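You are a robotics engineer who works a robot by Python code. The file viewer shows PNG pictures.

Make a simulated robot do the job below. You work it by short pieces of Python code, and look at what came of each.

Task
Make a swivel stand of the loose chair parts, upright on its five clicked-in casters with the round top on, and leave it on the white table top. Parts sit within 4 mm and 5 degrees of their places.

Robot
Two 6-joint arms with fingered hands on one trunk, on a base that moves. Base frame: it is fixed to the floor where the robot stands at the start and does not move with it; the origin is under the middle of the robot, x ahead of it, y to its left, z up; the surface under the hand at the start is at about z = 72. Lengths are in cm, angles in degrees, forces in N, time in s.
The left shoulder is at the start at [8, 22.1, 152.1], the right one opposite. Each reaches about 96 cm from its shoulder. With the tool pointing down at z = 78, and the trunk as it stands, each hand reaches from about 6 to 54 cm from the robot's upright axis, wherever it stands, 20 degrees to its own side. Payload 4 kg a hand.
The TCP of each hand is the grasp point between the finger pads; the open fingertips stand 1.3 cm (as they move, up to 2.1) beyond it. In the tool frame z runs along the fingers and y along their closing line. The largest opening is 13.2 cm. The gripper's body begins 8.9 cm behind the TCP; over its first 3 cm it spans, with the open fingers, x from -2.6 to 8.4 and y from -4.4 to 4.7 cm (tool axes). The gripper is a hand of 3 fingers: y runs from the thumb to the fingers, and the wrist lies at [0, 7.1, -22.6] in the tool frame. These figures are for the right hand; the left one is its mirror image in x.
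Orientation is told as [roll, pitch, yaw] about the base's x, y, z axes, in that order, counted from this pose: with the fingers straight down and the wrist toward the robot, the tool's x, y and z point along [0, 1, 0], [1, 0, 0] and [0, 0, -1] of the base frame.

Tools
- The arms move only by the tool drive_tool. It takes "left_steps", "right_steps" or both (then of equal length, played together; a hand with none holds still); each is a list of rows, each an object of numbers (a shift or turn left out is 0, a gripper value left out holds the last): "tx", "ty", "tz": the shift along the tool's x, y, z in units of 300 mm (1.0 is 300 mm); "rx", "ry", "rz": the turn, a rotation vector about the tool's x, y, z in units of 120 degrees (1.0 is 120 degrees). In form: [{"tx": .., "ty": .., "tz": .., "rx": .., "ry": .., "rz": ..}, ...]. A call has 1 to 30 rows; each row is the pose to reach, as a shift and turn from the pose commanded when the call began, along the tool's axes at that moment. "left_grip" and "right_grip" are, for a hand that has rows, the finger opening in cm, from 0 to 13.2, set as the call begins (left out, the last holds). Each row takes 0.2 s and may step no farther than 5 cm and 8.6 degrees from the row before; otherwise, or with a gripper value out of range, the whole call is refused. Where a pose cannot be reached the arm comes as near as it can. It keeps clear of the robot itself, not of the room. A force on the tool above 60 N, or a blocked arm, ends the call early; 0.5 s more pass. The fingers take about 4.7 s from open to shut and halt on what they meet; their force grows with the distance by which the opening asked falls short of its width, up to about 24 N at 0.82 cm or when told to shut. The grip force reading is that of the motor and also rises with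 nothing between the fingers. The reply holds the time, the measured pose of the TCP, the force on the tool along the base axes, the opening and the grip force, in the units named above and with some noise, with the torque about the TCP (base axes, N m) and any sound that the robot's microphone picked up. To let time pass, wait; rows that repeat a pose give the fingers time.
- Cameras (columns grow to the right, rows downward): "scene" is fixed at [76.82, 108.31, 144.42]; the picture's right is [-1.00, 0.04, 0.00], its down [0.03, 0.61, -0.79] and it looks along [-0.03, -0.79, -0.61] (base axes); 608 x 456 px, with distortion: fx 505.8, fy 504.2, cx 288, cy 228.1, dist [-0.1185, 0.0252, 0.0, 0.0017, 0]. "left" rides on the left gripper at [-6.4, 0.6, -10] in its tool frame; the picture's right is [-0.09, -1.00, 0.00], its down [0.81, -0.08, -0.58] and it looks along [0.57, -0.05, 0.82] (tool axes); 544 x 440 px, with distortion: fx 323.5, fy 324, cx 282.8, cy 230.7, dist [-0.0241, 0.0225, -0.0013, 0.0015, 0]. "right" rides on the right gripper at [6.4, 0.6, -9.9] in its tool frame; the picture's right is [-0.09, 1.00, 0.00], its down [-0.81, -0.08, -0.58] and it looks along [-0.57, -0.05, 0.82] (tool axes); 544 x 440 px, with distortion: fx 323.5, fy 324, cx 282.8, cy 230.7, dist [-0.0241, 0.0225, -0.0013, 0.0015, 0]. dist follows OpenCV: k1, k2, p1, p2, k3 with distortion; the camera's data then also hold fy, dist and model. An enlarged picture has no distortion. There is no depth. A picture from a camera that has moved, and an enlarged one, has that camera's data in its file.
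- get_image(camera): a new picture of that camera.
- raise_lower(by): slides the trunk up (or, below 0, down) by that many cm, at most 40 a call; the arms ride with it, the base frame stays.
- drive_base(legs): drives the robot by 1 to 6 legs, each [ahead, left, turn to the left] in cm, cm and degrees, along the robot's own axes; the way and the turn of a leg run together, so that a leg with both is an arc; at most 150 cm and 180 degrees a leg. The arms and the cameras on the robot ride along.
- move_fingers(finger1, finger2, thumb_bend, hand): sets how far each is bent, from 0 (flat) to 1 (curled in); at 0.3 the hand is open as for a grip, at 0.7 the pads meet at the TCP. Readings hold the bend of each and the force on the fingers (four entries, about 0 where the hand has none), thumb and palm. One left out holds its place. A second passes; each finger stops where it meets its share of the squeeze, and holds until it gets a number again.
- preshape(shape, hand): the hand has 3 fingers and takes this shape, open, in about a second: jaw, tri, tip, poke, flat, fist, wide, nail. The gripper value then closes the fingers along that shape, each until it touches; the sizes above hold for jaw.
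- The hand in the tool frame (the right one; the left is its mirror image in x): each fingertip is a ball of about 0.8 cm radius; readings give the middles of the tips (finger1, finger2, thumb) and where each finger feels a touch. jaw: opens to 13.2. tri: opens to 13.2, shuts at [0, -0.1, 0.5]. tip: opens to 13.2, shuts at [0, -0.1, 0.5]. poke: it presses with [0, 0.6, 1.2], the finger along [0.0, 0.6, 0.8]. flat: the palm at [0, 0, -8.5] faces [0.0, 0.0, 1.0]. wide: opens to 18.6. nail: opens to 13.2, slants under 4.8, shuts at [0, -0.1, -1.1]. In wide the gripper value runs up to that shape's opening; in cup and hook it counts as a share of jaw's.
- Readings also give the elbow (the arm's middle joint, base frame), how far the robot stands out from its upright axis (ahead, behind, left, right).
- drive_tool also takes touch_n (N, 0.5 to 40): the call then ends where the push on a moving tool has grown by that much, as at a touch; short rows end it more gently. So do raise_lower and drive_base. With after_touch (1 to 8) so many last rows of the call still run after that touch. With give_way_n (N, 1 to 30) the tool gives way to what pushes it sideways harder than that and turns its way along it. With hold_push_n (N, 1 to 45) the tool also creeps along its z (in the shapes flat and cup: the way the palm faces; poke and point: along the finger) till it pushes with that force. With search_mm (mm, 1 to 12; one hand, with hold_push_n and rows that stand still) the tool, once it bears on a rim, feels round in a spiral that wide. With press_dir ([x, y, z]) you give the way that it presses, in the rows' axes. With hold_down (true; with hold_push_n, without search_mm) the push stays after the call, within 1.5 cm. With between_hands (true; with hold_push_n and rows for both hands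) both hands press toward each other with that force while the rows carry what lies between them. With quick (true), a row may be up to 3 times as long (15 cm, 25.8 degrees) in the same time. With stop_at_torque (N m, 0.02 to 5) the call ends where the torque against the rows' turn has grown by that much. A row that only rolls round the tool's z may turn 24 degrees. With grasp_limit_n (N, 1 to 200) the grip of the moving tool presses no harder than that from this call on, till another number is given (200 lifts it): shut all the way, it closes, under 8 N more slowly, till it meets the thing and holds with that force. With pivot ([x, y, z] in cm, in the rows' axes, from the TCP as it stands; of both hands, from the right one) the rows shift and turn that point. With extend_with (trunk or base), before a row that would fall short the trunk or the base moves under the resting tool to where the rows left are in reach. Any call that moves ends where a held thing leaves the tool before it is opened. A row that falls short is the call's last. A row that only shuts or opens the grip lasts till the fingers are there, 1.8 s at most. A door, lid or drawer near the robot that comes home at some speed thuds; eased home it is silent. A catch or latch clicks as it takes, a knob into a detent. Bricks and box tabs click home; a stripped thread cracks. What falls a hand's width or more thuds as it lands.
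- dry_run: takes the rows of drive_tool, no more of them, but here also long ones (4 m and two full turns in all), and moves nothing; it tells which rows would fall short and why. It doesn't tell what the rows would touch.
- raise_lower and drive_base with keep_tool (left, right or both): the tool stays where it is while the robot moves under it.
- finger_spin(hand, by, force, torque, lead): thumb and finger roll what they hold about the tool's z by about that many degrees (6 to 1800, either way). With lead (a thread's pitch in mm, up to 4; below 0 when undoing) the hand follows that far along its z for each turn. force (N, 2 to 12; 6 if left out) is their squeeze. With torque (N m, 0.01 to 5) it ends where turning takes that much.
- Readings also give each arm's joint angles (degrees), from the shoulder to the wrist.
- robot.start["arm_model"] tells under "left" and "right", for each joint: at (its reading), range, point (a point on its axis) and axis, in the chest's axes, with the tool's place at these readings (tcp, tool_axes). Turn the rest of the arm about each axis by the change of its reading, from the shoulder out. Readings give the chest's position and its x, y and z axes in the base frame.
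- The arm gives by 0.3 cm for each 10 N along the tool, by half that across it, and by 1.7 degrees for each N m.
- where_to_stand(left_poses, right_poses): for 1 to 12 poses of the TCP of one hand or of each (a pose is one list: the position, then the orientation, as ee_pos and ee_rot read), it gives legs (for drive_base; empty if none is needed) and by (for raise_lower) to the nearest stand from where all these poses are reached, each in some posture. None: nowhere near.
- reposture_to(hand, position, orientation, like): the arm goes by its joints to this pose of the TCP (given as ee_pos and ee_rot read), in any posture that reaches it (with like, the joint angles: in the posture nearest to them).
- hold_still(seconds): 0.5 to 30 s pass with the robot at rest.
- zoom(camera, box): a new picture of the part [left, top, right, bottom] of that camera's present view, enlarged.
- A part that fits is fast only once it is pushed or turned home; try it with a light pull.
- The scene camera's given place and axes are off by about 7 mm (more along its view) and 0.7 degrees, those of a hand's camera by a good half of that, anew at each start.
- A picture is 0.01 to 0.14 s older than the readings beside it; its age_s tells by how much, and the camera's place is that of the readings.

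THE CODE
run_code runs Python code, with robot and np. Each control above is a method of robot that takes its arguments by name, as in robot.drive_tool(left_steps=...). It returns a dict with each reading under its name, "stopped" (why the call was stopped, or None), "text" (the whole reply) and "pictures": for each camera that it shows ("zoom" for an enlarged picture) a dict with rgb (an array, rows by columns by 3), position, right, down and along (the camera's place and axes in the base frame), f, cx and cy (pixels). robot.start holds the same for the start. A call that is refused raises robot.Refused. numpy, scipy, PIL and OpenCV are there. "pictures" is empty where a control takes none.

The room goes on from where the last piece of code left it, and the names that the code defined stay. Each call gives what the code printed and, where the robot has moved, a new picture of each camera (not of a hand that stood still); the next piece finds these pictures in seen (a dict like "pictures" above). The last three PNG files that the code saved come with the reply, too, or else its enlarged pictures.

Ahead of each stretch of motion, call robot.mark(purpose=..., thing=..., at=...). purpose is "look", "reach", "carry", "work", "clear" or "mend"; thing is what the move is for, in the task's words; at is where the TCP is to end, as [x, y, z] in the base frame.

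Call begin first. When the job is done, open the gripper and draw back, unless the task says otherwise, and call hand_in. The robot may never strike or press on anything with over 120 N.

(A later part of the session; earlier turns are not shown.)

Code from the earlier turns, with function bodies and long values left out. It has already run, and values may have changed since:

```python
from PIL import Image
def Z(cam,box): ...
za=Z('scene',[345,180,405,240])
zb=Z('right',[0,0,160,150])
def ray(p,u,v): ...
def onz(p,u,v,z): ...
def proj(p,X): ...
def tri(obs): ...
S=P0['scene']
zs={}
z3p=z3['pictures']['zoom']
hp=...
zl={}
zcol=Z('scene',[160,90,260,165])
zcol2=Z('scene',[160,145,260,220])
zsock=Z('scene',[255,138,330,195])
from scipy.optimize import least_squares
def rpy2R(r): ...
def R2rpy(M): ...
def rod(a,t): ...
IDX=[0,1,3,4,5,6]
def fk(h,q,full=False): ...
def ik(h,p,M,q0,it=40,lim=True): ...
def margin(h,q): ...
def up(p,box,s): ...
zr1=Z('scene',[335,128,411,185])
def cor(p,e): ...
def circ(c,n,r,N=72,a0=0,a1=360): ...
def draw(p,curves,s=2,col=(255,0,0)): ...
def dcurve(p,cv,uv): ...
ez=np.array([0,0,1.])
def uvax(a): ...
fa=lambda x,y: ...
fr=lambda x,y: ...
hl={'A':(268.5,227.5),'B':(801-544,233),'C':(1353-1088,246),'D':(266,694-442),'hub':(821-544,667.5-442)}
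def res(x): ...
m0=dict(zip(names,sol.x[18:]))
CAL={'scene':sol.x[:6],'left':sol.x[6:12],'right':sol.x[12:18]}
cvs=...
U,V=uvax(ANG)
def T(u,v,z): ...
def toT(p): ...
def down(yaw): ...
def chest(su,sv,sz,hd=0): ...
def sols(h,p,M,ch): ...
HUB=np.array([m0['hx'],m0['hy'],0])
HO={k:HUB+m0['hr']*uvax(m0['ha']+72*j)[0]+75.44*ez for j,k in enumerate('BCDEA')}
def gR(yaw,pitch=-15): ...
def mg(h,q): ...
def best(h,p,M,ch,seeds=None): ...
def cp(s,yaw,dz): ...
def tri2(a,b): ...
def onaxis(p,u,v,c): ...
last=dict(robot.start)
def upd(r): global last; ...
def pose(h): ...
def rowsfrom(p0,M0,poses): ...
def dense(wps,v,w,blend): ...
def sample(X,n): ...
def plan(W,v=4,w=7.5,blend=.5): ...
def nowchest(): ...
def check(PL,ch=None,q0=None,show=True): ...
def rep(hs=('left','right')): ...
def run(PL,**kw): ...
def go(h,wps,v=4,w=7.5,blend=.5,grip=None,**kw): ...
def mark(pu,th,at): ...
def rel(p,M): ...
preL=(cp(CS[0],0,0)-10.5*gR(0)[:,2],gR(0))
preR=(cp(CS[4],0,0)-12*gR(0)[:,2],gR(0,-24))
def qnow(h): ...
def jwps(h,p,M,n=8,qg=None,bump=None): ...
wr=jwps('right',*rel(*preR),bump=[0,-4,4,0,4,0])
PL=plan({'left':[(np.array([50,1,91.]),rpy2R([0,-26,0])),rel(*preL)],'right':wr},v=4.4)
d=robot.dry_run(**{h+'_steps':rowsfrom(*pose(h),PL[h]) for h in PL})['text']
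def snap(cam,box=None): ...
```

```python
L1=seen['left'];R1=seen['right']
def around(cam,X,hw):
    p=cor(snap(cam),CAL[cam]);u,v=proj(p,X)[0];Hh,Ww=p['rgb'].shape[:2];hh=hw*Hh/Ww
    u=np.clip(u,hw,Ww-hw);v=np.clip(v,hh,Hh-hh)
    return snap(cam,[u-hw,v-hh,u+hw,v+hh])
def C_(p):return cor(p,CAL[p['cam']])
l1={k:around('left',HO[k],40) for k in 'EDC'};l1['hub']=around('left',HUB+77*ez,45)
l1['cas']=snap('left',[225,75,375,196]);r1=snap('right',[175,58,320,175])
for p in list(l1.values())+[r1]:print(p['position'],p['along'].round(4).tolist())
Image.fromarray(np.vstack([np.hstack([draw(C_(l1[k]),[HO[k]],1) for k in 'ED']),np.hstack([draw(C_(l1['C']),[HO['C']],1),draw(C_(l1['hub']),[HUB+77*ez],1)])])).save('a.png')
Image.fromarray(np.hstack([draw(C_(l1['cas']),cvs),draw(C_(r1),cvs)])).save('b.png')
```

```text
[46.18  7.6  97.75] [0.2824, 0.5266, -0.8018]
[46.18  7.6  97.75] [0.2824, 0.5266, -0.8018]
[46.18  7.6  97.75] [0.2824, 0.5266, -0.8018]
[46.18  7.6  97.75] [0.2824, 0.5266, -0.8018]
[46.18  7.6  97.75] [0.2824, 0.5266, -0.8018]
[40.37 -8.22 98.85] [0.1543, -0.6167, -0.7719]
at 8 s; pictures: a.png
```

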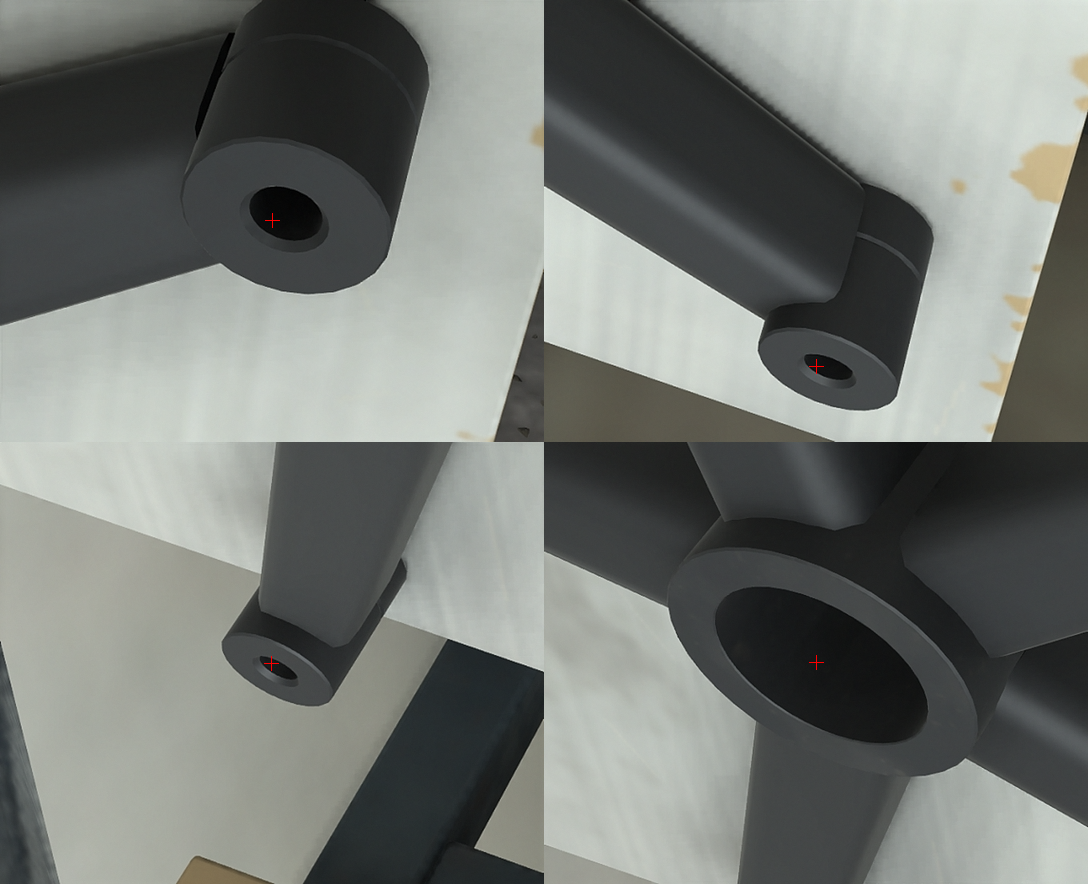

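View /workdir/runs/start0/b.png

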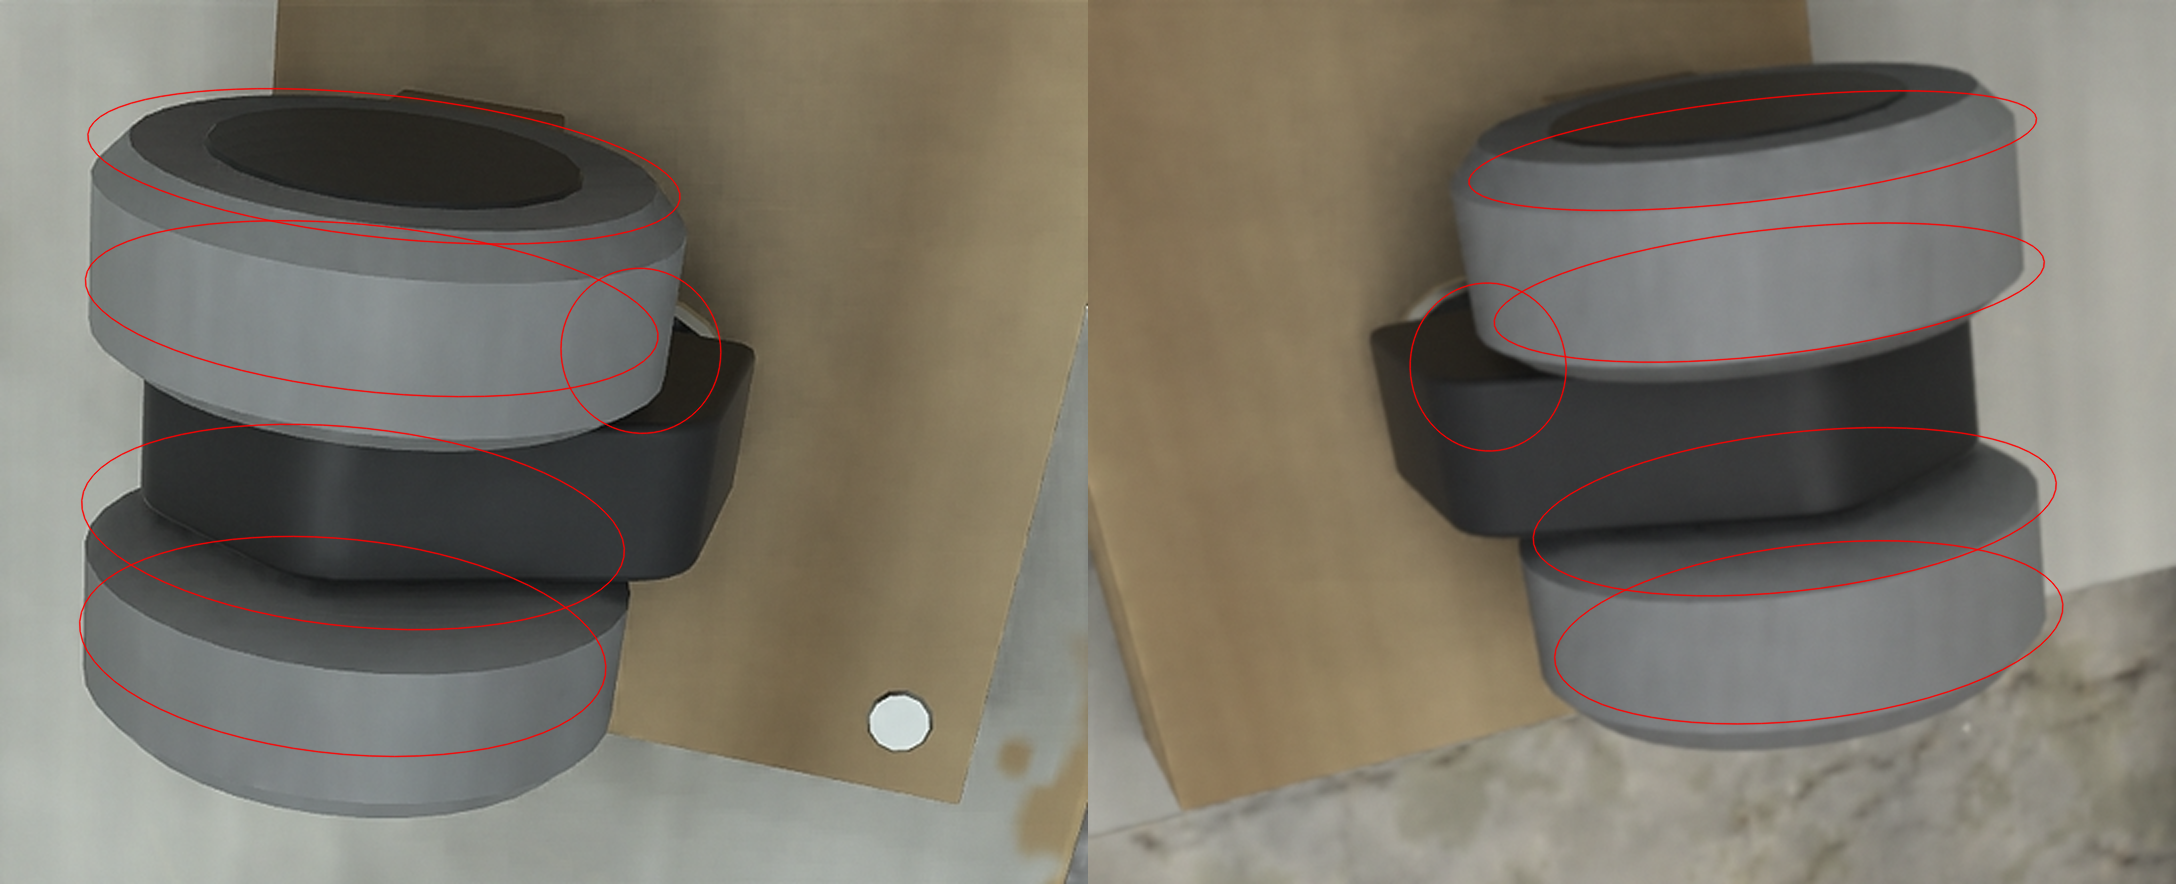

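```python
OBS=[]
def Wk(m,a,b,c):
    u,v=uvax(m['ang']);return np.array([m['rx'],m['ry'],m['tz']])+a*u+b*v+c*ez
def f_rack(a,b,c):return lambda m:Wk(m,a*m['rw'],b*m['rl'],c*m['rh'])
def f_cas(i,d,s):return lambda m:Wk(m,m['cu'],(2-i)*m['pitch']+s*m[d],m['rh']+m['cz'])
def f_whl(i,d,s,r):return lambda m:circ(f_cas(i,d,s)(m),uvax(m['ang'])[1],m[r])
def f_hole(k):
    if k=='hub':return lambda m:np.array([m['hx'],m['hy'],m['tz']+m['hubz']])
    return lambda m:np.array([m['hx'],m['hy'],m['tz']+m['hz']])+m['hr']*uvax(m['ha']+72*'BCDEA'.index(k))[0]
def ob(p,f,pts,s=1.5):OBS.append((p,f,np.atleast_2d(np.array(pts,float)),s))
for p in [za,zr1,zcol,zcol2,zsock,z3p,S]+list(zs.values()):p['cam']='scene'
for p in zl.values():p['cam']='left'
zb['cam']='right'
ob(za,f_rack(1,1,0),fa(51,989));ob(za,f_rack(-1,1,0),fa(697,1059));ob(za,f_rack(1,1,1),fa(65,842));ob(za,f_rack(-1,1,1),fa(722,909));ob(zr1,f_rack(-1,-1,1),fr(1483,422));ob(za,f_cas(0,'w',1),fa(269.5,590))
ob(zb,f_rack(1,-1,1),(352,384));ob(zb,f_rack(1,-1,0),(377,365));ob(zb,f_rack(-1,-1,1),(129,359))
for p,i,d,s,rr,pts in [(za,0,'w',1,'rh2',[fa(138,590),fa(401,590),fa(270,485),fa(270,696)]),(za,0,'a',1,'r',[fa(280,352)]),(za,0,'b',1,'r',[fa(275,407),fa(64,555),fa(477,575)]),(za,0,'a',-1,'r',[fa(285,262)]),(za,0,'b',-1,'r',[fa(290,208)]),
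    (za,1,'a',1,'r',[fa(300,30)]),(za,1,'w',1,'rh2',[fa(298,156)]),(zr1,4,'b',-1,'r',[fr(1100,82)]),(zr1,4,'a',1,'r',[fr(1093,186)]),(zr1,4,'b',1,'r',[fr(910,365),fr(1267,380)]),(zr1,3,'a',1,'r',[fr(1075,442)]),(zr1,2,'a',1,'r',[fr(1055,720)]),
    (zb,4,'w',1,'rh2',[(140,210),(262,212),(200,198),(200,222)]),(zb,4,'b',1,'r',[(108,222),(299,228)])]:ob(p,f_whl(i,d,s,rr),pts)
for k in hp:ob(zs[k],f_hole(k),hp[k])
for k in hl:ob(zl[k],f_hole(k),hl[k],3 if k=='hub' else 1.5)
ob(l1['E'],f_hole('E'),(284,217));ob(l1['D'],f_hole('D'),(827.5-544,370.5));ob(l1['C'],f_hole('C'),(277,670.5-442))
h2=lambda x,y:((x%1088)/2-.25,y/2-.25)
p=l1['cas'];ob(p,f_rack(-1,1,1),h2(961,804));ob(p,f_whl(0,'w',-1,'rh2'),[h2(208,143),h2(582,180),h2(380,109),h2(430,208)]);ob(p,f_whl(0,'b',-1,'r'),[h2(91,175),h2(686,238),h2(450,283)]);ob(p,f_whl(0,'a',-1,'r'),[h2(89,320),h2(663,385),h2(440,439)]);ob(p,f_whl(0,'a',1,'r'),[h2(85,545),h2(629,595),h2(410,674)]);ob(p,f_whl(0,'b',1,'r'),[h2(390,803)])
p=r1;ob(p,f_rack(-1,-1,1),h2(1183,809),2);ob(p,f_whl(4,'w',1,'rh2'),[h2(1549,130),h2(1907,88),h2(1730,80),h2(1730,138)],2);ob(p,f_whl(4,'b',1,'r'),[h2(1451,185),h2(2015,120),h2(1650,211)],2);ob(p,f_whl(4,'a',-1,'r'),[h2(1519,545),h2(2037,488),h2(1700,600)],2);ob(p,f_whl(4,'b',-1,'r'),[h2(1750,728)],2)
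PRI={'tz':(72,.3)}
VIEW={}
def vkey(p):return (p['cam'],)+tuple(np.round(p['position'],2))
def BA(m,obs=None,show=True):
    global CAL
    obs=obs or OBS
    nm=list(m);vk=sorted({vkey(o[0]) for o in obs if o[0]['cam']!='scene'});n=18+len(nm)
    def res(x,per=False):
        mm=dict(zip(nm,x[18:n]));cal=dict(zip(('scene','left','right'),x[:18].reshape(3,6)));ve=dict(zip(vk,x[n:].reshape(-1,6)));r=[];cache={}
        for p,f,pts,s in obs:
            if id(p) not in cache:cache[id(p)]=cor(p,cal[p['cam']]+ve.get(vkey(p),0))
            q=cache[id(p)];X=f(mm)
            r.append((proj(q,X)[0]-pts[0])/s if X.ndim==1 else np.array([dcurve(q,X,a) for a in pts])/s)
        if per:return r
        return np.concatenate(r+[cal['scene']/np.array([.45,.45,.7,.45,.45,.45]),cal['left']/.25,cal['right']/.25,(x[n:].reshape(-1,6)/np.array([.04,.04,.04,.08,.08,.08])).ravel(),[(mm[k]-a)/b for k,(a,b) in PRI.items() if k in mm]])
    sol=least_squares(res,np.r_[CAL['scene'],CAL['left'],CAL['right'],[m[k] for k in nm],np.concatenate([VIEW.get(k,np.zeros(6)) for k in vk])],loss='soft_l1',f_scale=2,max_nfev=30)
    CAL=dict(zip(('scene','left','right'),sol.x[:18].reshape(3,6)));VIEW.update(dict(zip(vk,sol.x[n:].reshape(-1,6))))
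    sd=np.sqrt(np.diag(np.linalg.pinv(sol.jac.T@sol.jac)))
    if show:
        print({k:(round(float(v),2),round(float(s),2)) for k,v,s in zip(nm,sol.x[18:n],sd[18:n])});print(np.c_[sol.x[:18].reshape(3,6),sd[:18].reshape(3,6)]);print('res',np.array([np.abs(r).max() for r in res(sol.x,True)]).round(1));print('view',np.abs(sol.x[n:].reshape(-1,6)).max(0))
    return dict(zip(nm,sol.x[18:n]))
m1=BA(m0)
def refresh(m):
    global HO,HUB,AX
    HO={k:f_hole(k)(m) for k in 'ABCDE'};HUB=np.array([m['hx'],m['hy'],0]);AX=[f_cas(i,'a',0)(m) for i in range(5)]
    print({k:toT(v) for k,v in HO.items()},[toT(a) for a in AX])
refresh(m1)
def onplane(p,uv,X,n):
    o,d=ray(p,*uv);return o+d*((X-o)@n)/(d@n)
def CV(p):return cor(p,CAL[p['cam']]+VIEW.get(vkey(p),0))
for uv in [(755,350),(733,485),(700,560),(680,578),(320,580),(145,500)]:
    print(uv,[toT(onplane(CV(l1['cas']),h2(*uv),AX[0]+d*V,V)-AX[0]) for d in (-.7,.7)])
for uv in [(491,715),(516,550),(513,490),(480,455)]: print(uv,[toT(onplane(CV(za),fa(*uv),AX[0]+d*V,V)-AX[0]) for d in (-.7,.7)])
print('stem',[toT(onz(CV(za),*fa(*uv),m1['tz']+m1['rh']+.05)-AX[0]) for uv in [(415,738),(365,722),(466,718)]])
print(last['left_fingertips'])
```

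```text
{'ang': (-12.43, 0.13), 'rx': (47.76, 0.16), 'ry': (-0.6, 0.21), 'rh': (2.33, 0.05), 'rw': (3.99, 0.02), 'rl': (18.5, 0.08), 'cu': (1.91, 0.02), 'cz': (3.21, 0.04), 'pitch': (7.41, 0.03), 'r': (2.5, 0.01), 'a': (1.0, 0.02), 'b': (2.19, 0.02), 'w': (2.53, 0.02), 'rh2': (1.58, 0.01), 'hx': (74.01, 0.17), 'hy': (40.42, 0.19), 'ha': (-12.44, 0.13), 'hr': (22.48, 0.07), 'hz': (3.28, 0.06), 'hubz': (4.86, 0.08), 'tz': (71.85, 0.17)}
[[ 0.   -0.22 -0.46 -0.39  0.5  -0.02  0.26  0.24  0.31  0.09  0.11  0.1 ]
 [ 0.02 -0.16  0.36  0.1   0.29 -0.15  0.15  0.19  0.17  0.11  0.1   0.12]
 [-0.01  0.22 -0.57 -0.15 -0.03 -0.02  0.17  0.21  0.21  0.2   0.18  0.18]]
res [0.1 0.3 0.7 0.3 0.2 0.5 0.6 0.4 0.6 0.3 0.1 0.2 0.2 0.2 0.4 0.5 0.  0.1 0.3 0.1 0.3 0.9 1.  0.1 0.3 0.2 0.4 0.2 0.4 0.8 1.  0.6 0.3 0.9 0.4 0.6 0.3 0.8 1.1
 0.3 0.2 0.2 0.4 0.5 0.3 0.2 0.3 0.4]
view [0.01 0.01 0.03 0.07 0.03 0.07]
{'A': array([70.48, 34.11, 75.13]), 'B': array([85.99, 55.5 , 75.13]), 'C': array([70.43, 76.87, 75.13]), 'D': array([45.31, 68.67, 75.13]), 'E': array([45.34, 42.25, 75.13])} [array([48.65, 24.57, 77.39]), array([48.66, 17.16, 77.39]), array([48.67,  9.75, 77.39]), array([48.68,  2.35, 77.39]), array([48.69, -5.06, 77.39])]
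(755, 350) [array([-2.98, -0.7 , -2.76]), array([-2.5 ,  0.7 , -7.75])]
(733, 485) [array([-3.36, -0.7 ,  1.14]), array([-2.98,  0.7 , -3.  ])]
(700, 560) [array([-3.39, -0.7 ,  2.94]), array([-3. ,  0.7, -0.8])]
(680, 578) [array([-3.31, -0.7 ,  3.37]), array([-2.91,  0.7 , -0.27])]
(320, 580) [array([-0.94, -0.7 ,  4.73]), array([-0.02,  0.7 ,  1.38])]
(145, 500) [array([ 0.69, -0.7 ,  3.89]), array([1.97, 0.7 , 0.36])]
(491, 715) [array([-3.06, -0.7 , -3.82]), array([-2.97,  0.7 , -2.81])]
(516, 550) [array([-3.06, -0.7 , -1.26]), array([-2.98,  0.7 , -0.28])]
(513, 490) [array([-2.92, -0.7 , -0.36]), array([-2.84,  0.7 ,  0.6 ])]
(480, 455) [array([-2.46, -0.7 ,  0.11]), array([-2.38,  0.7 ,  1.07])]
stem [array([-2.08,  0.87, -3.16]), array([-1.45,  0.64, -3.16]), array([-2.69,  0.33, -3.16])]
[[-1.19, 5.04, 0.45], [1.18, 4.98, 0.55], [0.01, -5.19, 0.43]]
at 8 s; pictures: none, as the robot has not moved
```

```python
def cgrasp(i):return AX[i]-0.34*U+0.05*ez,gR(0)
g=cgrasp(0)
mark('reach','caster',g[0])
go('left',[g],v=3,grip=7.0)
def cascurves(c,u,v,m=None):
    m=m or m1;w=np.cross(u,v)
    return [circ(c+d*v,v,m['r']) for d in (m['a'],-m['a'],m['b'],-m['b'])]+[circ(c+d*v,v,m['rh2']) for d in (m['w'],-m['w'])]+[np.array([c-2*u-3.2*w,c-2*u-5.3*w])]
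l2=snap('left',[150,110,420,330]);l2E=around('left',HO['E'],45)
def tips(h):
    p,M=pose(h);return [p+M@np.array(t) for t in last[h+'_fingertips']]
Image.fromarray(np.hstack([draw(C_(l2),cascurves(AX[0],U,V)+tips('left')),draw(C_(l2E),[HO['E']])])).save('a.png');print(last['left_fingertips'])
```

```text
left T [48.35 24.73 77.44] rot [0.1, -15.2, -12.5] F [0.0, -0.3, -0.2] tq [-0.02, -0.05, 0.0] w 6.96 0.0 ff [0.0, 0.0, 0.0, 0.1, 0.1, 0.1] q [-51.1  19.7  47.3  19.1 -83.6  46.2]
t 9.9 stopped None chest [20.19, 34.88, 152.03] | ["left joints allow a turn about the tool's z of: [230.0, -100.0]"]
[[-1.21, 4.18, 0.48], [1.13, 4.19, 0.5], [-0.06, -4.39, 0.42]]
at 10 s; pictures: scene, left
```

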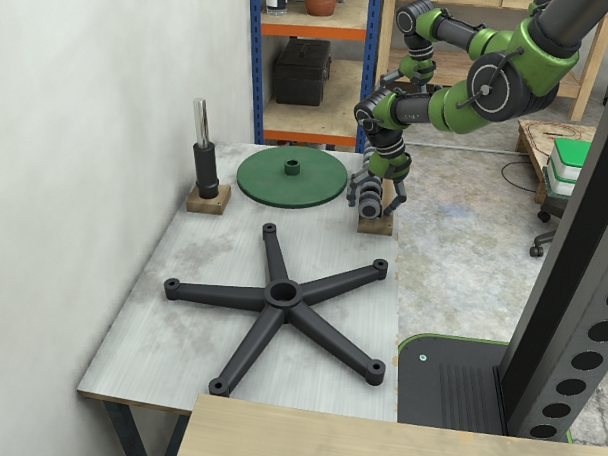

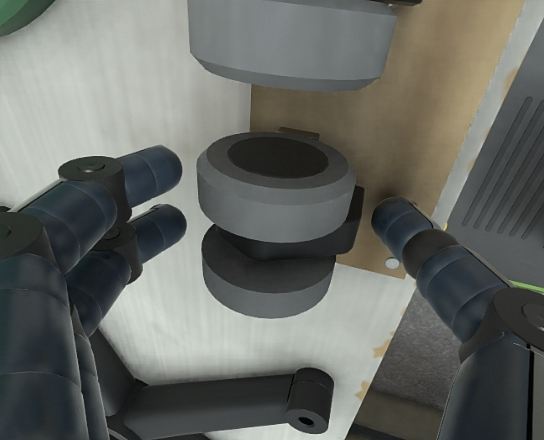

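View /workdir/runs/start0/a.png

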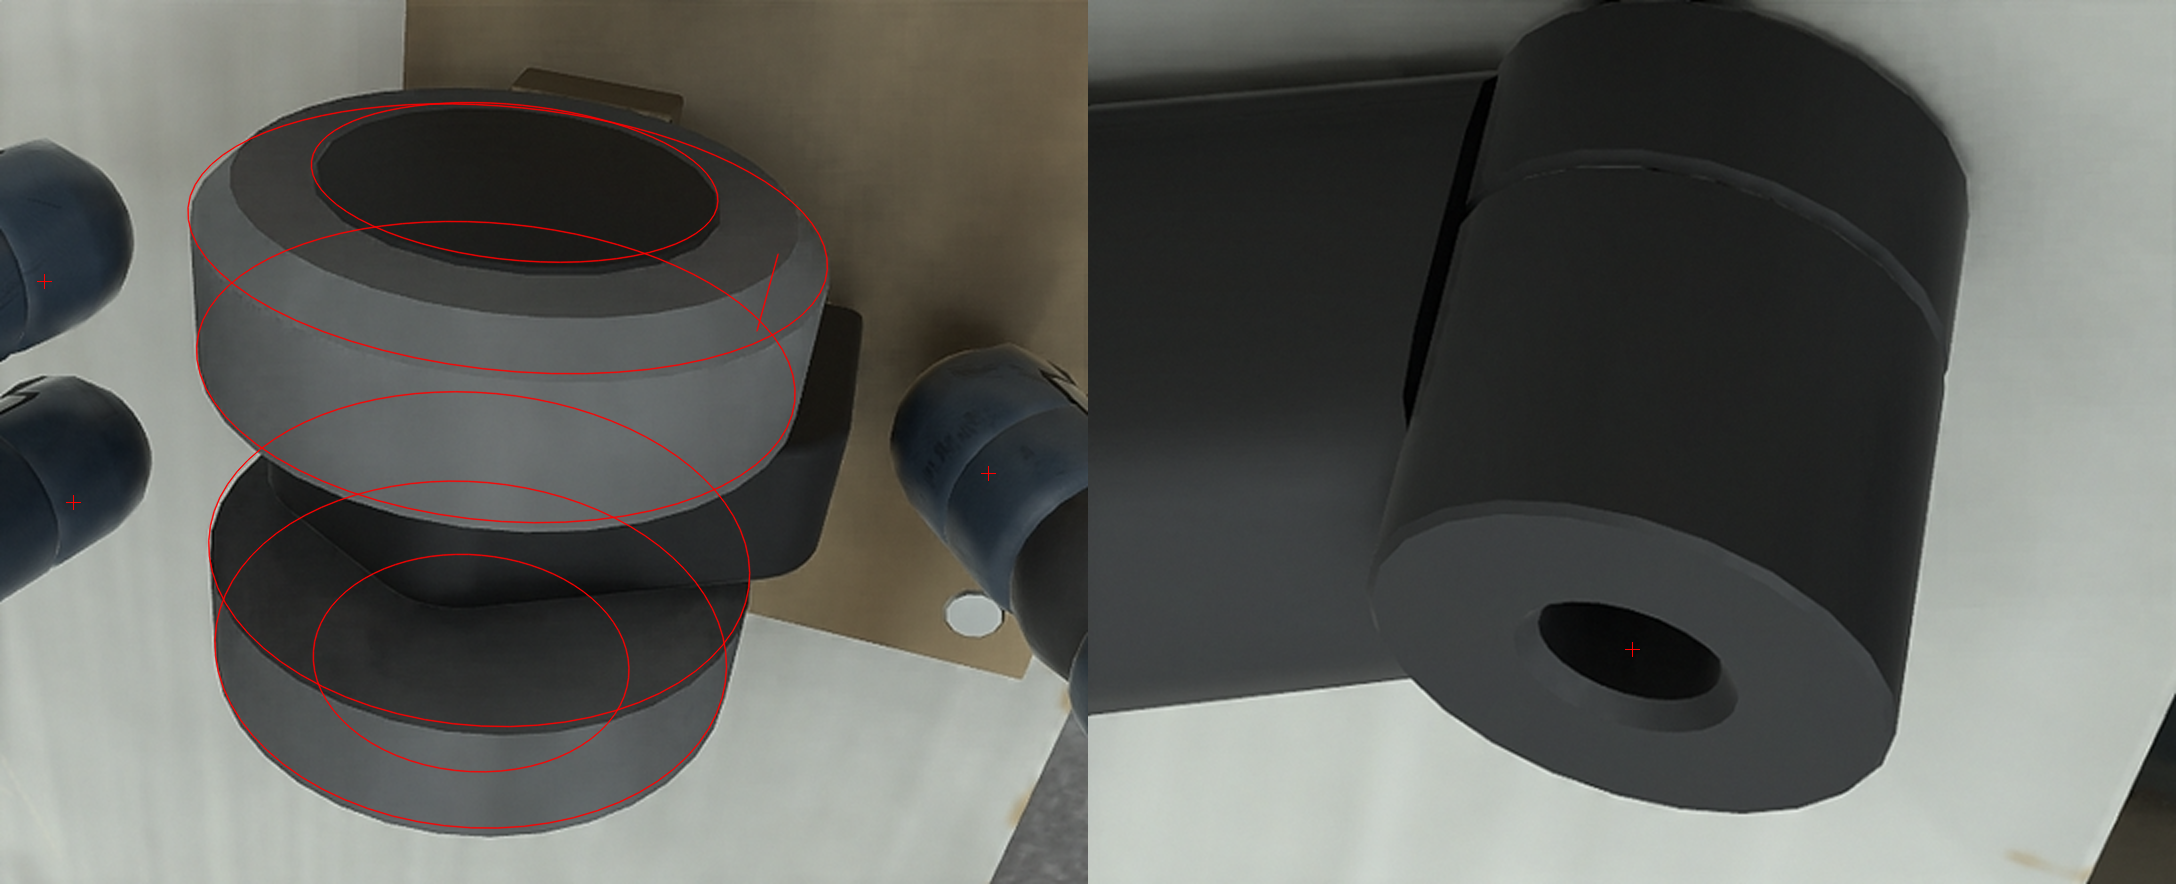

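```python
def intool(h,p):
    t,M=pose(h);q=dict(p);q['position']=M.T@(p['position']-t)
    for k in ('right','down','along'):q[k]=M.T@p[k]
    return q
lt=snap('left',[90,130,230,243]);lt2=snap('left',[340,170,480,283]);rt=snap('right',[360,140,500,253]);rt2=snap('right',[85,170,225,283])
ims=[]
for h,p in [('left',lt),('left',lt2),('right',rt),('right',rt2)]:
    q=dict(p);q['rgb']=draw(C_(p),[circ(t,t-p['position'],.8) for t in tips(h)],1)
    ims.append(draw(q,[circ(t,t-p['position'],.8) for t in tips(h)],1,(0,255,0)))
Image.fromarray(np.vstack([np.hstack(ims[:2]),np.hstack(ims[2:])])).save('c.png')
st_=snap('scene',[340,170,416,227])
Image.fromarray(draw(C_(st_),[circ(t,t-st_['position'],.8) for t in tips('left')]+cascurves(AX[0],U,V)[4:5])).save('d.png')
```

```text
at 10 s; pictures: c.png, d.png
```

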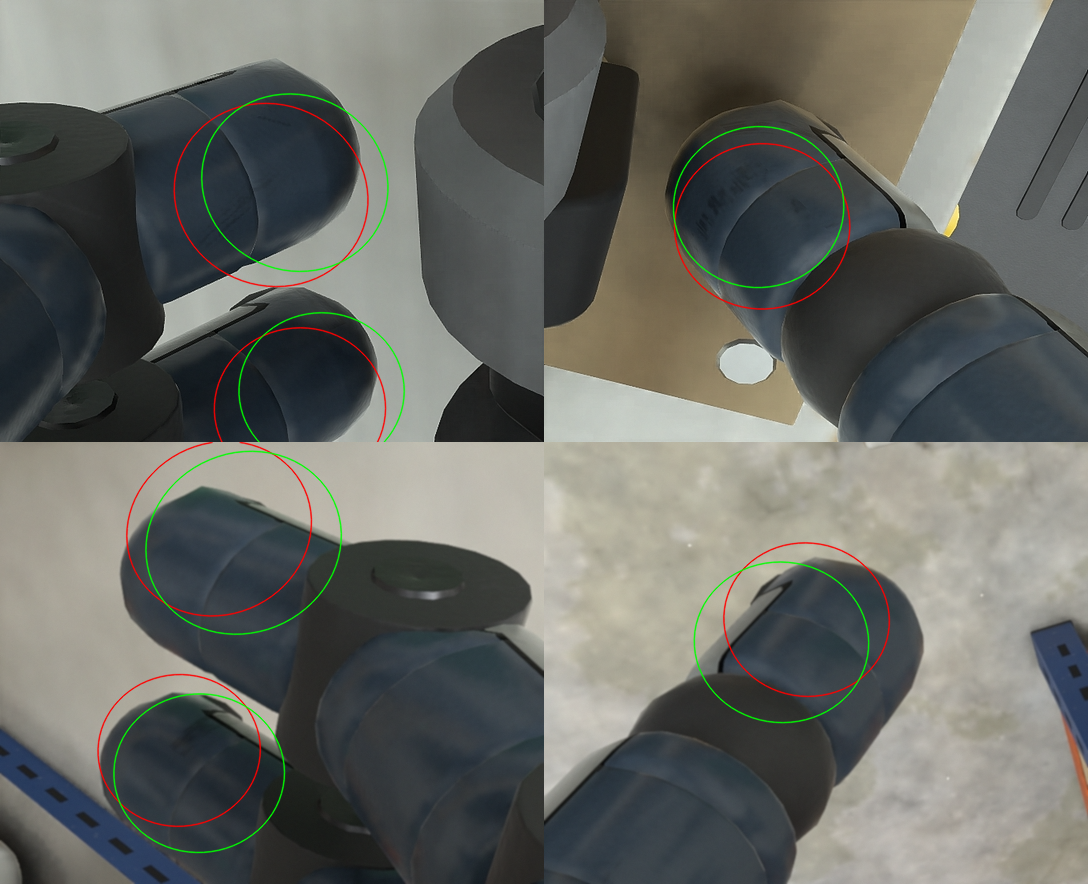

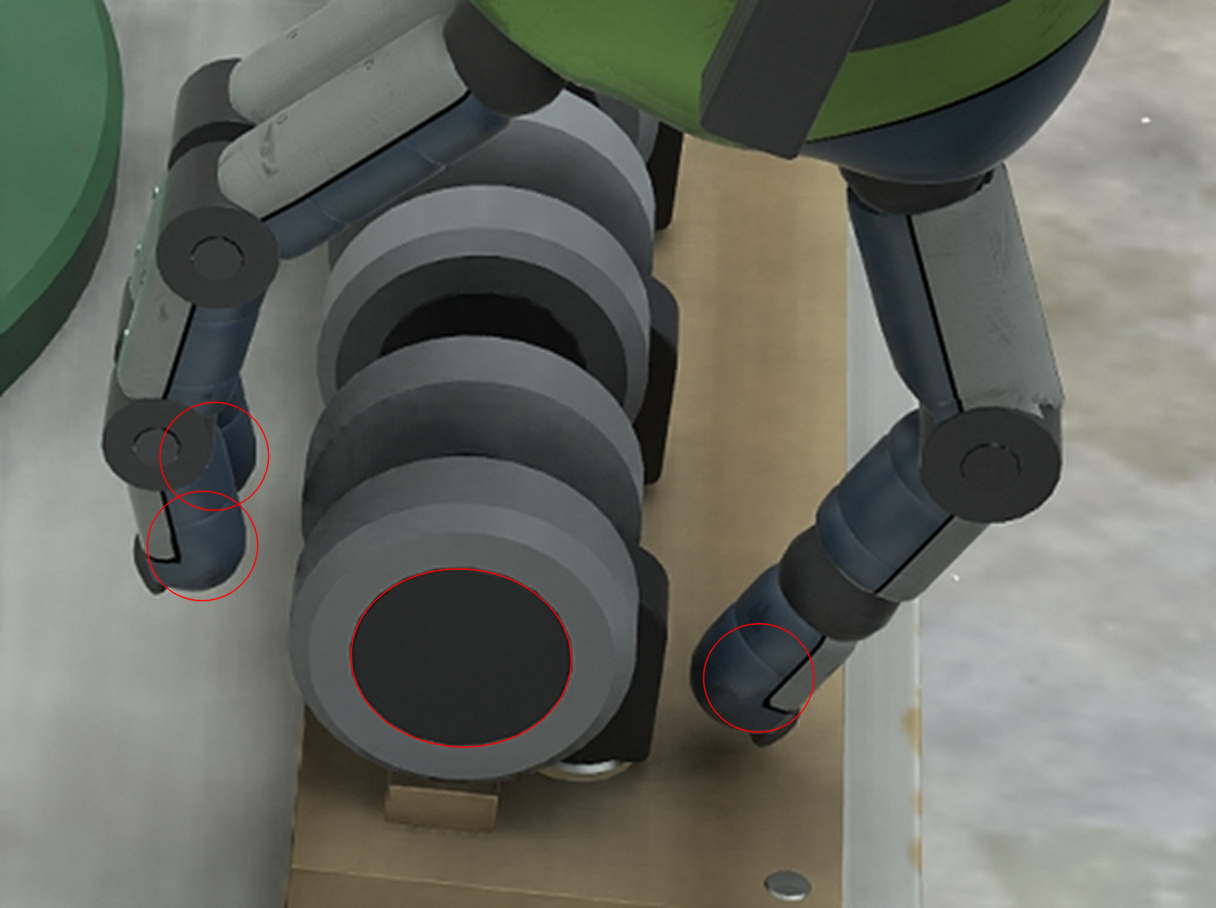

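```python
def vkey(p):return (p['cam'],)+tuple(np.round(p['position'],2)) if not p.get('tool') else None
import inspect
def BA(m,obs=None,show=True):
    global CAL
    obs=obs or OBS
    nm=list(m);vk=sorted({vkey(o[0]) for o in obs if o[0]['cam']!='scene' and not o[0].get('tool')});n=18+len(nm)
    def res(x,per=False):
        mm=dict(zip(nm,x[18:n]));cal=dict(zip(('scene','left','right'),x[:18].reshape(3,6)));ve=dict(zip(vk,x[n:].reshape(-1,6)));r=[];cache={}
        for p,f,pts,s in obs:
            if id(p) not in cache:cache[id(p)]=cor(p,cal[p['cam']]+ve.get(vkey(p),0))
            q=cache[id(p)];X=f(mm)
            r.append((proj(q,X)[0]-pts[0])/s if X.ndim==1 else np.array([dcurve(q,X,a) for a in pts])/s)
        if per:return r
        return np.concatenate(r+[cal['scene']/np.array([.45,.45,.7,.45,.45,.45]),cal['left']/.25,cal['right']/.25,(x[n:].reshape(-1,6)/np.array([.04,.04,.04,.08,.08,.08])).ravel(),[(mm[k]-a)/b for k,(a,b) in PRI.items() if k in mm]])
    sol=least_squares(res,np.r_[CAL['scene'],CAL['left'],CAL['right'],[m[k] for k in nm],np.concatenate([VIEW.get(k,np.zeros(6)) for k in vk])],loss='soft_l1',f_scale=2,max_nfev=12)
    CAL=dict(zip(('scene','left','right'),sol.x[:18].reshape(3,6)));VIEW.update(dict(zip(vk,sol.x[n:].reshape(-1,6))))
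    sd=np.sqrt(np.diag(np.linalg.pinv(sol.jac.T@sol.jac)))
    if show:
        print({k:(round(float(v),2),round(float(s),2)) for k,v,s in zip(nm,sol.x[18:n],sd[18:n])});print(np.c_[sol.x[:18].reshape(3,6),sd[:18].reshape(3,6)]);print('res',np.array([np.abs(r).max() for r in res(sol.x,True)]).round(1));print('view',np.abs(sol.x[n:].reshape(-1,6)).max(0))
    return dict(zip(nm,sol.x[18:n]))
def tobs(h,p,X,uv,s=7):
    q=intool(h,p);q['tool']=True;ob(q,(lambda m,X=np.array(X,float):X),uv,s)
tobs('left',lt,[-1.18,4.2,.5],(265,157));tobs('left',lt,[1.18,4.2,.5],(293,372));tobs('left',lt2,[0,-4.39,.42],(212,192))
tobs('right',rt,[1.18,5.0,.5],(215,136));tobs('right',rt,[-1.18,5.0,.5],(183,333));tobs('right',rt2,[0,-5.17,.42],(291,201))
for t,uv in zip(tips('left'),[(101,223),(96,268),(373.5,338)]):ob(st_,(lambda m,t=t:t),uv,2.5)
p=l2;ob(p,f_whl(0,'w',-1,'rh2'),[h2(316,170),h2(720,205),h2(500,108),h2(540,268)]);ob(p,f_whl(0,'b',-1,'r'),[h2(192,222),h2(829,275),h2(540,379)]);ob(p,f_whl(0,'a',1,'r'),[h2(212,550),h2(751,585),h2(490,734)]);ob(p,f_whl(0,'b',1,'r'),[h2(480,837)]);ob(p,f_rack(-1,1,1),h2(1021,680))
ob(l2E,f_hole('E'),h2(1626,662),2)
m1=BA(m1);refresh(m1);print(toT(cgrasp(0)[0]),toT(pose('left')[0]))
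```

```text
{'ang': (-12.46, 0.1), 'rx': (47.71, 0.04), 'ry': (-0.2, 0.05), 'rh': (2.33, 0.05), 'rw': (3.97, 0.02), 'rl': (18.45, 0.05), 'cu': (1.89, 0.02), 'cz': (3.2, 0.03), 'pitch': (7.39, 0.02), 'r': (2.49, 0.01), 'a': (1.0, 0.01), 'b': (2.19, 0.01), 'w': (2.52, 0.02), 'rh2': (1.57, 0.01), 'hx': (73.89, 0.07), 'hy': (40.69, 0.08), 'ha': (-12.45, 0.11), 'hr': (22.4, 0.04), 'hz': (3.28, 0.05), 'hubz': (4.85, 0.07), 'tz': (72.01, 0.06)}
[[ 0.08 -0.14 -0.44 -0.39  0.53 -0.02  0.2   0.15  0.24  0.07  0.1   0.09]
 [ 0.06  0.19  0.47  0.11  0.3  -0.16  0.04  0.04  0.05  0.09  0.09  0.1 ]
 [-0.13 -0.03 -0.87 -0.08 -0.06 -0.05  0.06  0.06  0.08  0.18  0.17  0.14]]
res [0.2 0.1 0.6 0.2 0.2 0.6 0.7 0.5 0.6 0.3 0.1 0.2 0.1 0.1 0.4 0.5 0.1 0.1 0.2 0.1 0.3 1.  1.2 0.2 0.4 0.2 0.4 0.2 0.3 0.7 1.  0.6 0.3 0.9 0.4 0.6 0.2 1.1 1.1
 0.5 0.3 0.4 0.2 0.5 0.3 0.2 0.4 0.6 0.4 0.6 0.4 0.6 0.1 0.4 0.7 0.6 1.  0.5 0.4 0.4 0.7 0.6 0.6]
view [0.01 0.02 0.04 0.06 0.04 0.1 ]
{'A': array([70.27, 34.42, 75.29]), 'B': array([85.74, 55.74, 75.29]), 'C': array([70.24, 77.03, 75.29]), 'D': array([45.19, 68.87, 75.29]), 'E': array([45.22, 42.53, 75.29])} [array([48.5 , 24.9 , 77.54]), array([48.51, 17.52, 77.54]), array([48.52, 10.13, 77.54]), array([48.52,  2.75, 77.54]), array([48.53, -4.64, 77.54])]
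[48.16 24.9  77.59] [48.35 24.73 77.44]
at 10 s; pictures: none, as the robot has not moved
```

```python
g=cgrasp(0)
run({'left':[g]*6},left_grip=4.0)
print(last['left_fingertips'])
l3=snap('left',[150,110,420,330]);s3=snap('scene',[340,170,416,227])
Image.fromarray(np.hstack([draw(C_(l3),cascurves(AX[0],U,V)+tips('left')),draw(C_(s3),cascurves(AX[0],U,V)[4:5])[:884,:1000]])).save('e.png')
```

```text
left T [47.91 24.68 77.36] rot [-0.1, -14.0, -12.5] F [-5.5, 0.2, 0.3] tq [0.09, 0.35, 0.05] w 4.96 23.7 ff [10.7, 10.7, 0.0, 0.0, 27.0, 0.0] q [-50.8  19.3  47.8  20.  -84.3  45.8]
t 11.2 stopped None chest [20.17, 34.85, 152.08] | ["left joints allow a turn about the tool's z of: [230.0, -100.0]"]
[[-1.27, 3.15, 0.47], [1.23, 3.32, 0.57], [0.01, -3.41, 0.34]]
at 11 s; pictures: scene, left
```

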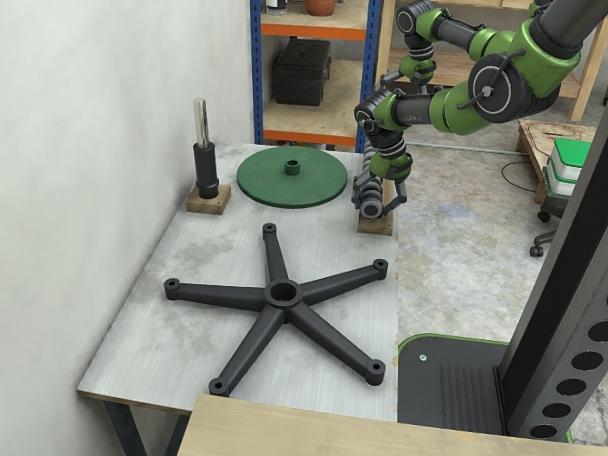

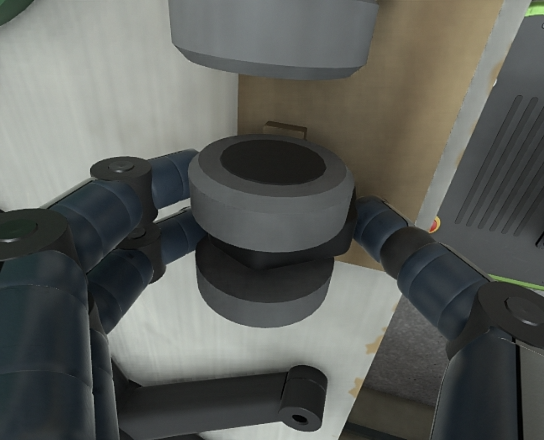

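View /workdir/runs/start0/e.png

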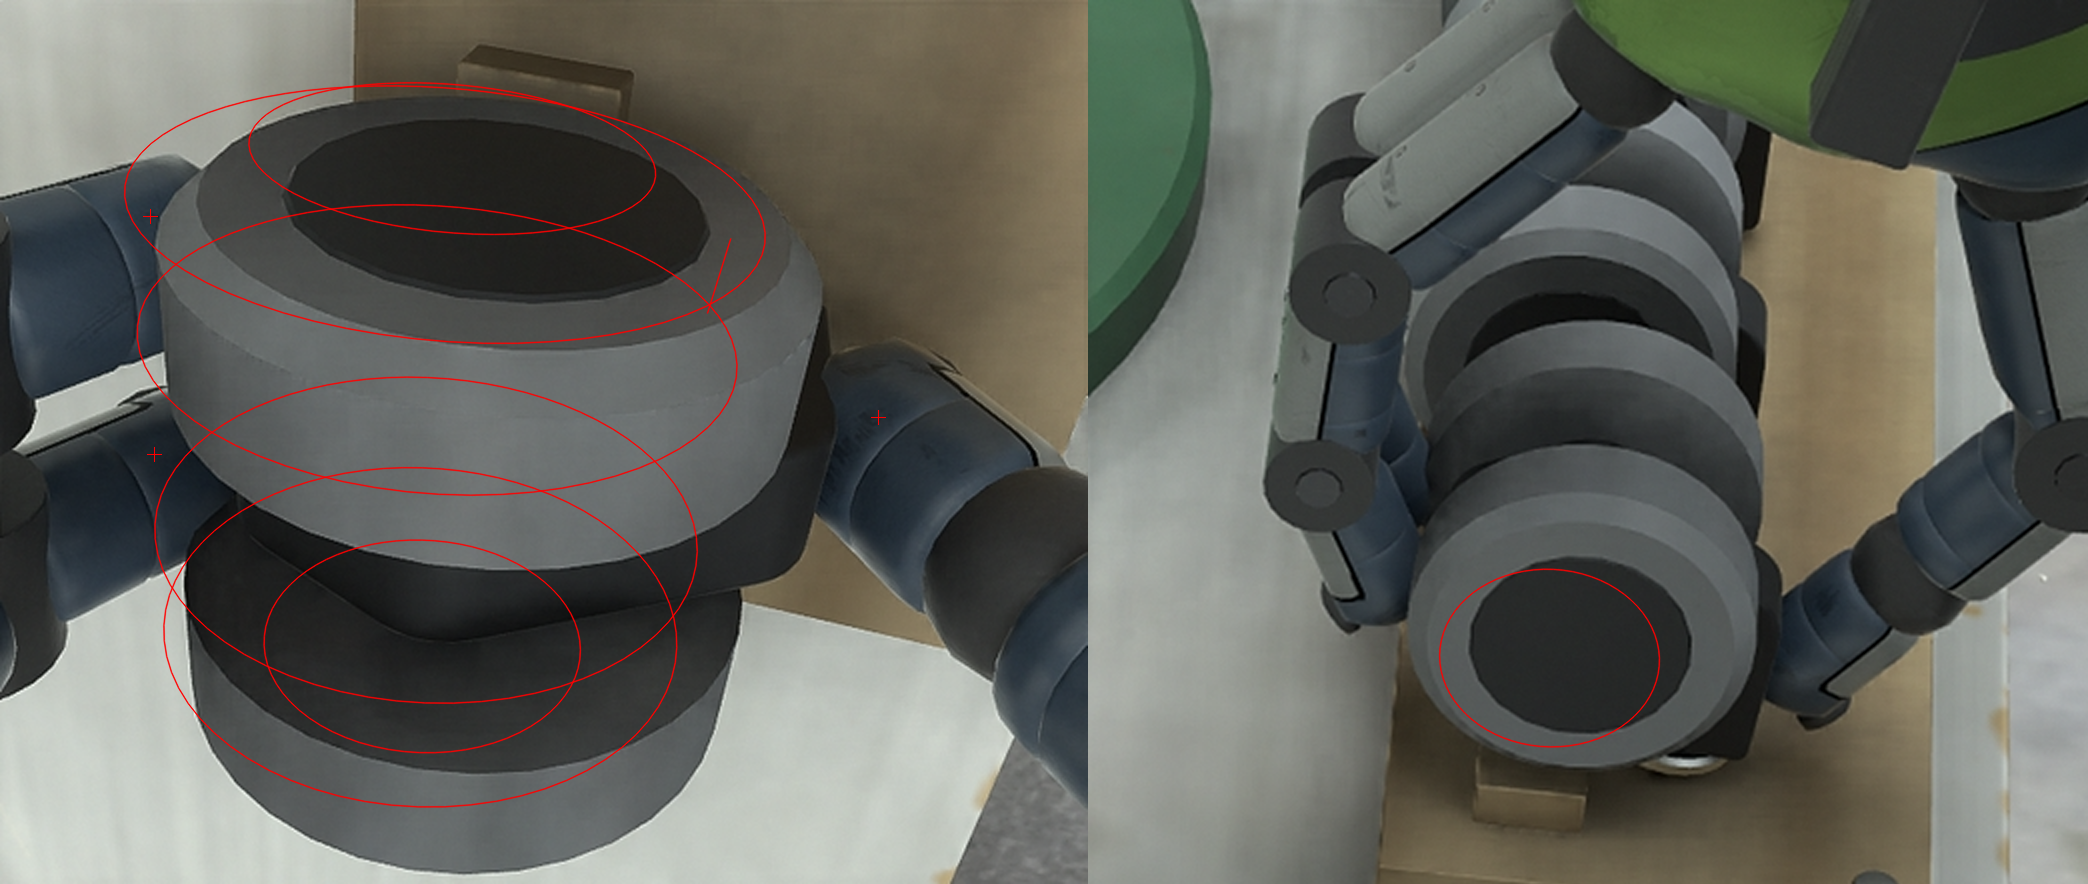

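```python
def gof(h,base,wps,v=4,w=7.5,blend=.5,grip=None,extra=0,**kw):
    X,Tt=dense([base]+list(wps),v,w,blend);ps=sample(X,int(np.ceil(Tt+1.7)));ps+=[ps[-1]]*extra
    if grip is not None:kw[h+'_grip']=grip
    r=upd(robot.drive_tool(**{h+'_steps':rowsfrom(*base,ps)},**kw));rep(h);return r
mark('carry','caster',HO['D']+3.3*ez)
a=g[0]+.12*U-.15*V
gof('left',g,[(a+.4*ez,gR(0,-18.5)),(a+2.6*ez,gR(0,-18.5)),(a+6.5*ez+1*V,gR(0,-18.5))],v=1.3,w=3,blend=.3,touch_n=15)
l3=snap('left',[150,110,420,330]);s3=around('scene',pose('left')[0]-1.5*ez,38)
Image.fromarray(np.hstack([draw(C_(l3),tips('left')),draw(C_(s3),[])[:884,:1000]])).save('f.png')
```

```text
left T [48.32 24.62 80.7 ] rot [-0.2, -18.3, -12.6] F [0.7, -0.3, 0.0] tq [0.01, 0.0, 0.0] w 4.49 0.0 ff [0.0, 0.4, 0.0, 0.0, 0.1, 0.0] q [-52.3  14.6  60.8  17.1 -89.   49.9]
t 13.2 stopped stopped in row 5 (left hand): the held thing left the tool; the commanded pose is now the measured one chest [20.33, 34.85, 152.12] | ["left joints allow a turn about the tool's z of: [230.0, -100.0]", 'stopped in row 5 (left hand): the held thing left the tool; the commanded pose is now the measured one']
at 13 s; pictures: scene, left
```

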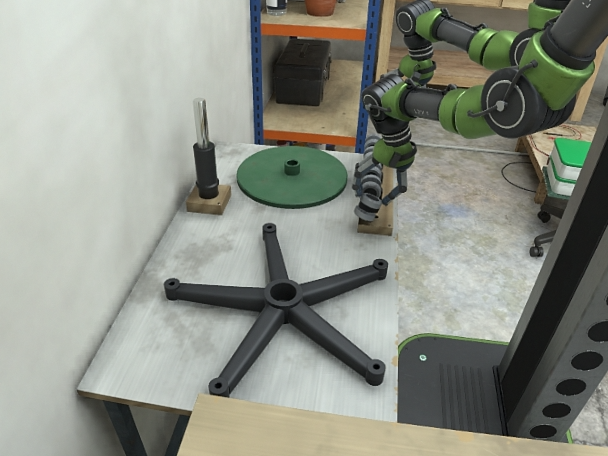

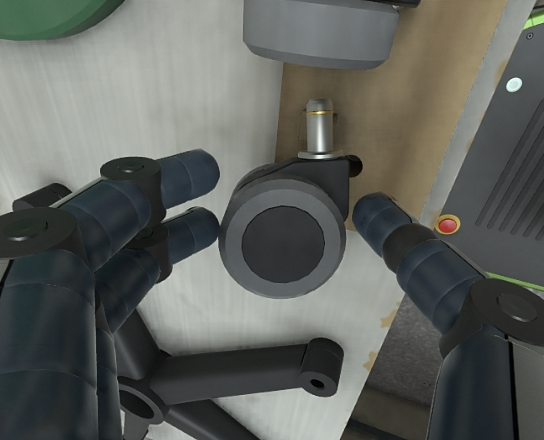

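```python
l4=snap('left',[150,85,420,305]);s4=snap('scene',[335,175,411,232])
Image.fromarray(np.hstack([draw(C_(l4),tips('left')),draw(C_(s4),tips('left'))[:884,:1100]])).save('g.png');print(last['left_fingertips'],[toT(t) for t in tips('left')]);print(last['text'])
```

```text
[[-1.23, 3.2, 0.56], [1.16, 3.13, 0.63], [0.11, -3.62, 0.6]] [array([51.53, 23.38, 81.18]), array([51.49, 25.77, 81.08]), array([45.07, 24.73, 78.99])]
t: 13.2
left_ee_pos: [52.5, 13.58, 80.7]
left_ee_rot: [-0.2, -18.3, -12.6]
left_force: [0.7, -0.3, 0.0]
left_wrist_torque: [0.01, 0.0, 0.0]
left_gripper_width: 4.49
left_gripper_force: 0.0
left_shape: jaw
left_bend: [0.56, 0.56, 0.56]
left_finger forces: [0.0, 0.4, 0.0, 0.0, 0.1, 0.0]
left_fingertips: [[-1.23, 3.2, 0.56], [1.16, 3.13, 0.63], [0.11, -3.62, 0.6]]
left_touch: [-, [1.07, 2.34, 0.55], -]
left_joint angles: [-52.3, 14.6, 0.0, 60.8, 17.1, -89.0, 49.9]
left_elbow: [38.31, 43.19, 116.89]
right_ee_pos: [42.38, -15.03, 89.53]
right_ee_rot: [0.2, -23.9, -12.2]
right_force: [-0.1, 0.8, 0.0]
right_wrist_torque: [-0.05, 0.02, 0.03]
right_gripper_width: 8.53
right_gripper_force: 0.1
right_shape: jaw
right_bend: [0.45, 0.45, 0.44]
right_finger forces: [0.1, 0.0, 0.0, 0.0, 0.1, 0.0]
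right_fingertips: [[1.29, 5.02, 0.5], [-1.21, 4.97, 0.53], [0.03, -5.21, 0.4]]
right_joint angles: [45.4, -10.9, 0.0, 104.9, -11.7, -105.2, -47.7]
right_elbow: [21.54, 14.58, 114.4]
left joints allow a turn about the tool's z of: [230.0, -100.0]
trunk travel left (down, up): [-77.3, 6.7]
robot x, y, heading: [20.08, 34.77, -12.7]
stands out: [42.4, 29.0, 32.0, 49.8]
chest position: [20.33, 34.85, 152.12]
chest axes: [[0.9761, -0.2173, -0.0011], [0.2173, 0.9761, 0.0011], [0.0008, -0.0013, 1.0]]
stopped in row 5 (left hand): the held thing left the tool; the commanded pose is now the measured one
at 13 s; pictures: none, as the robot has not moved
```

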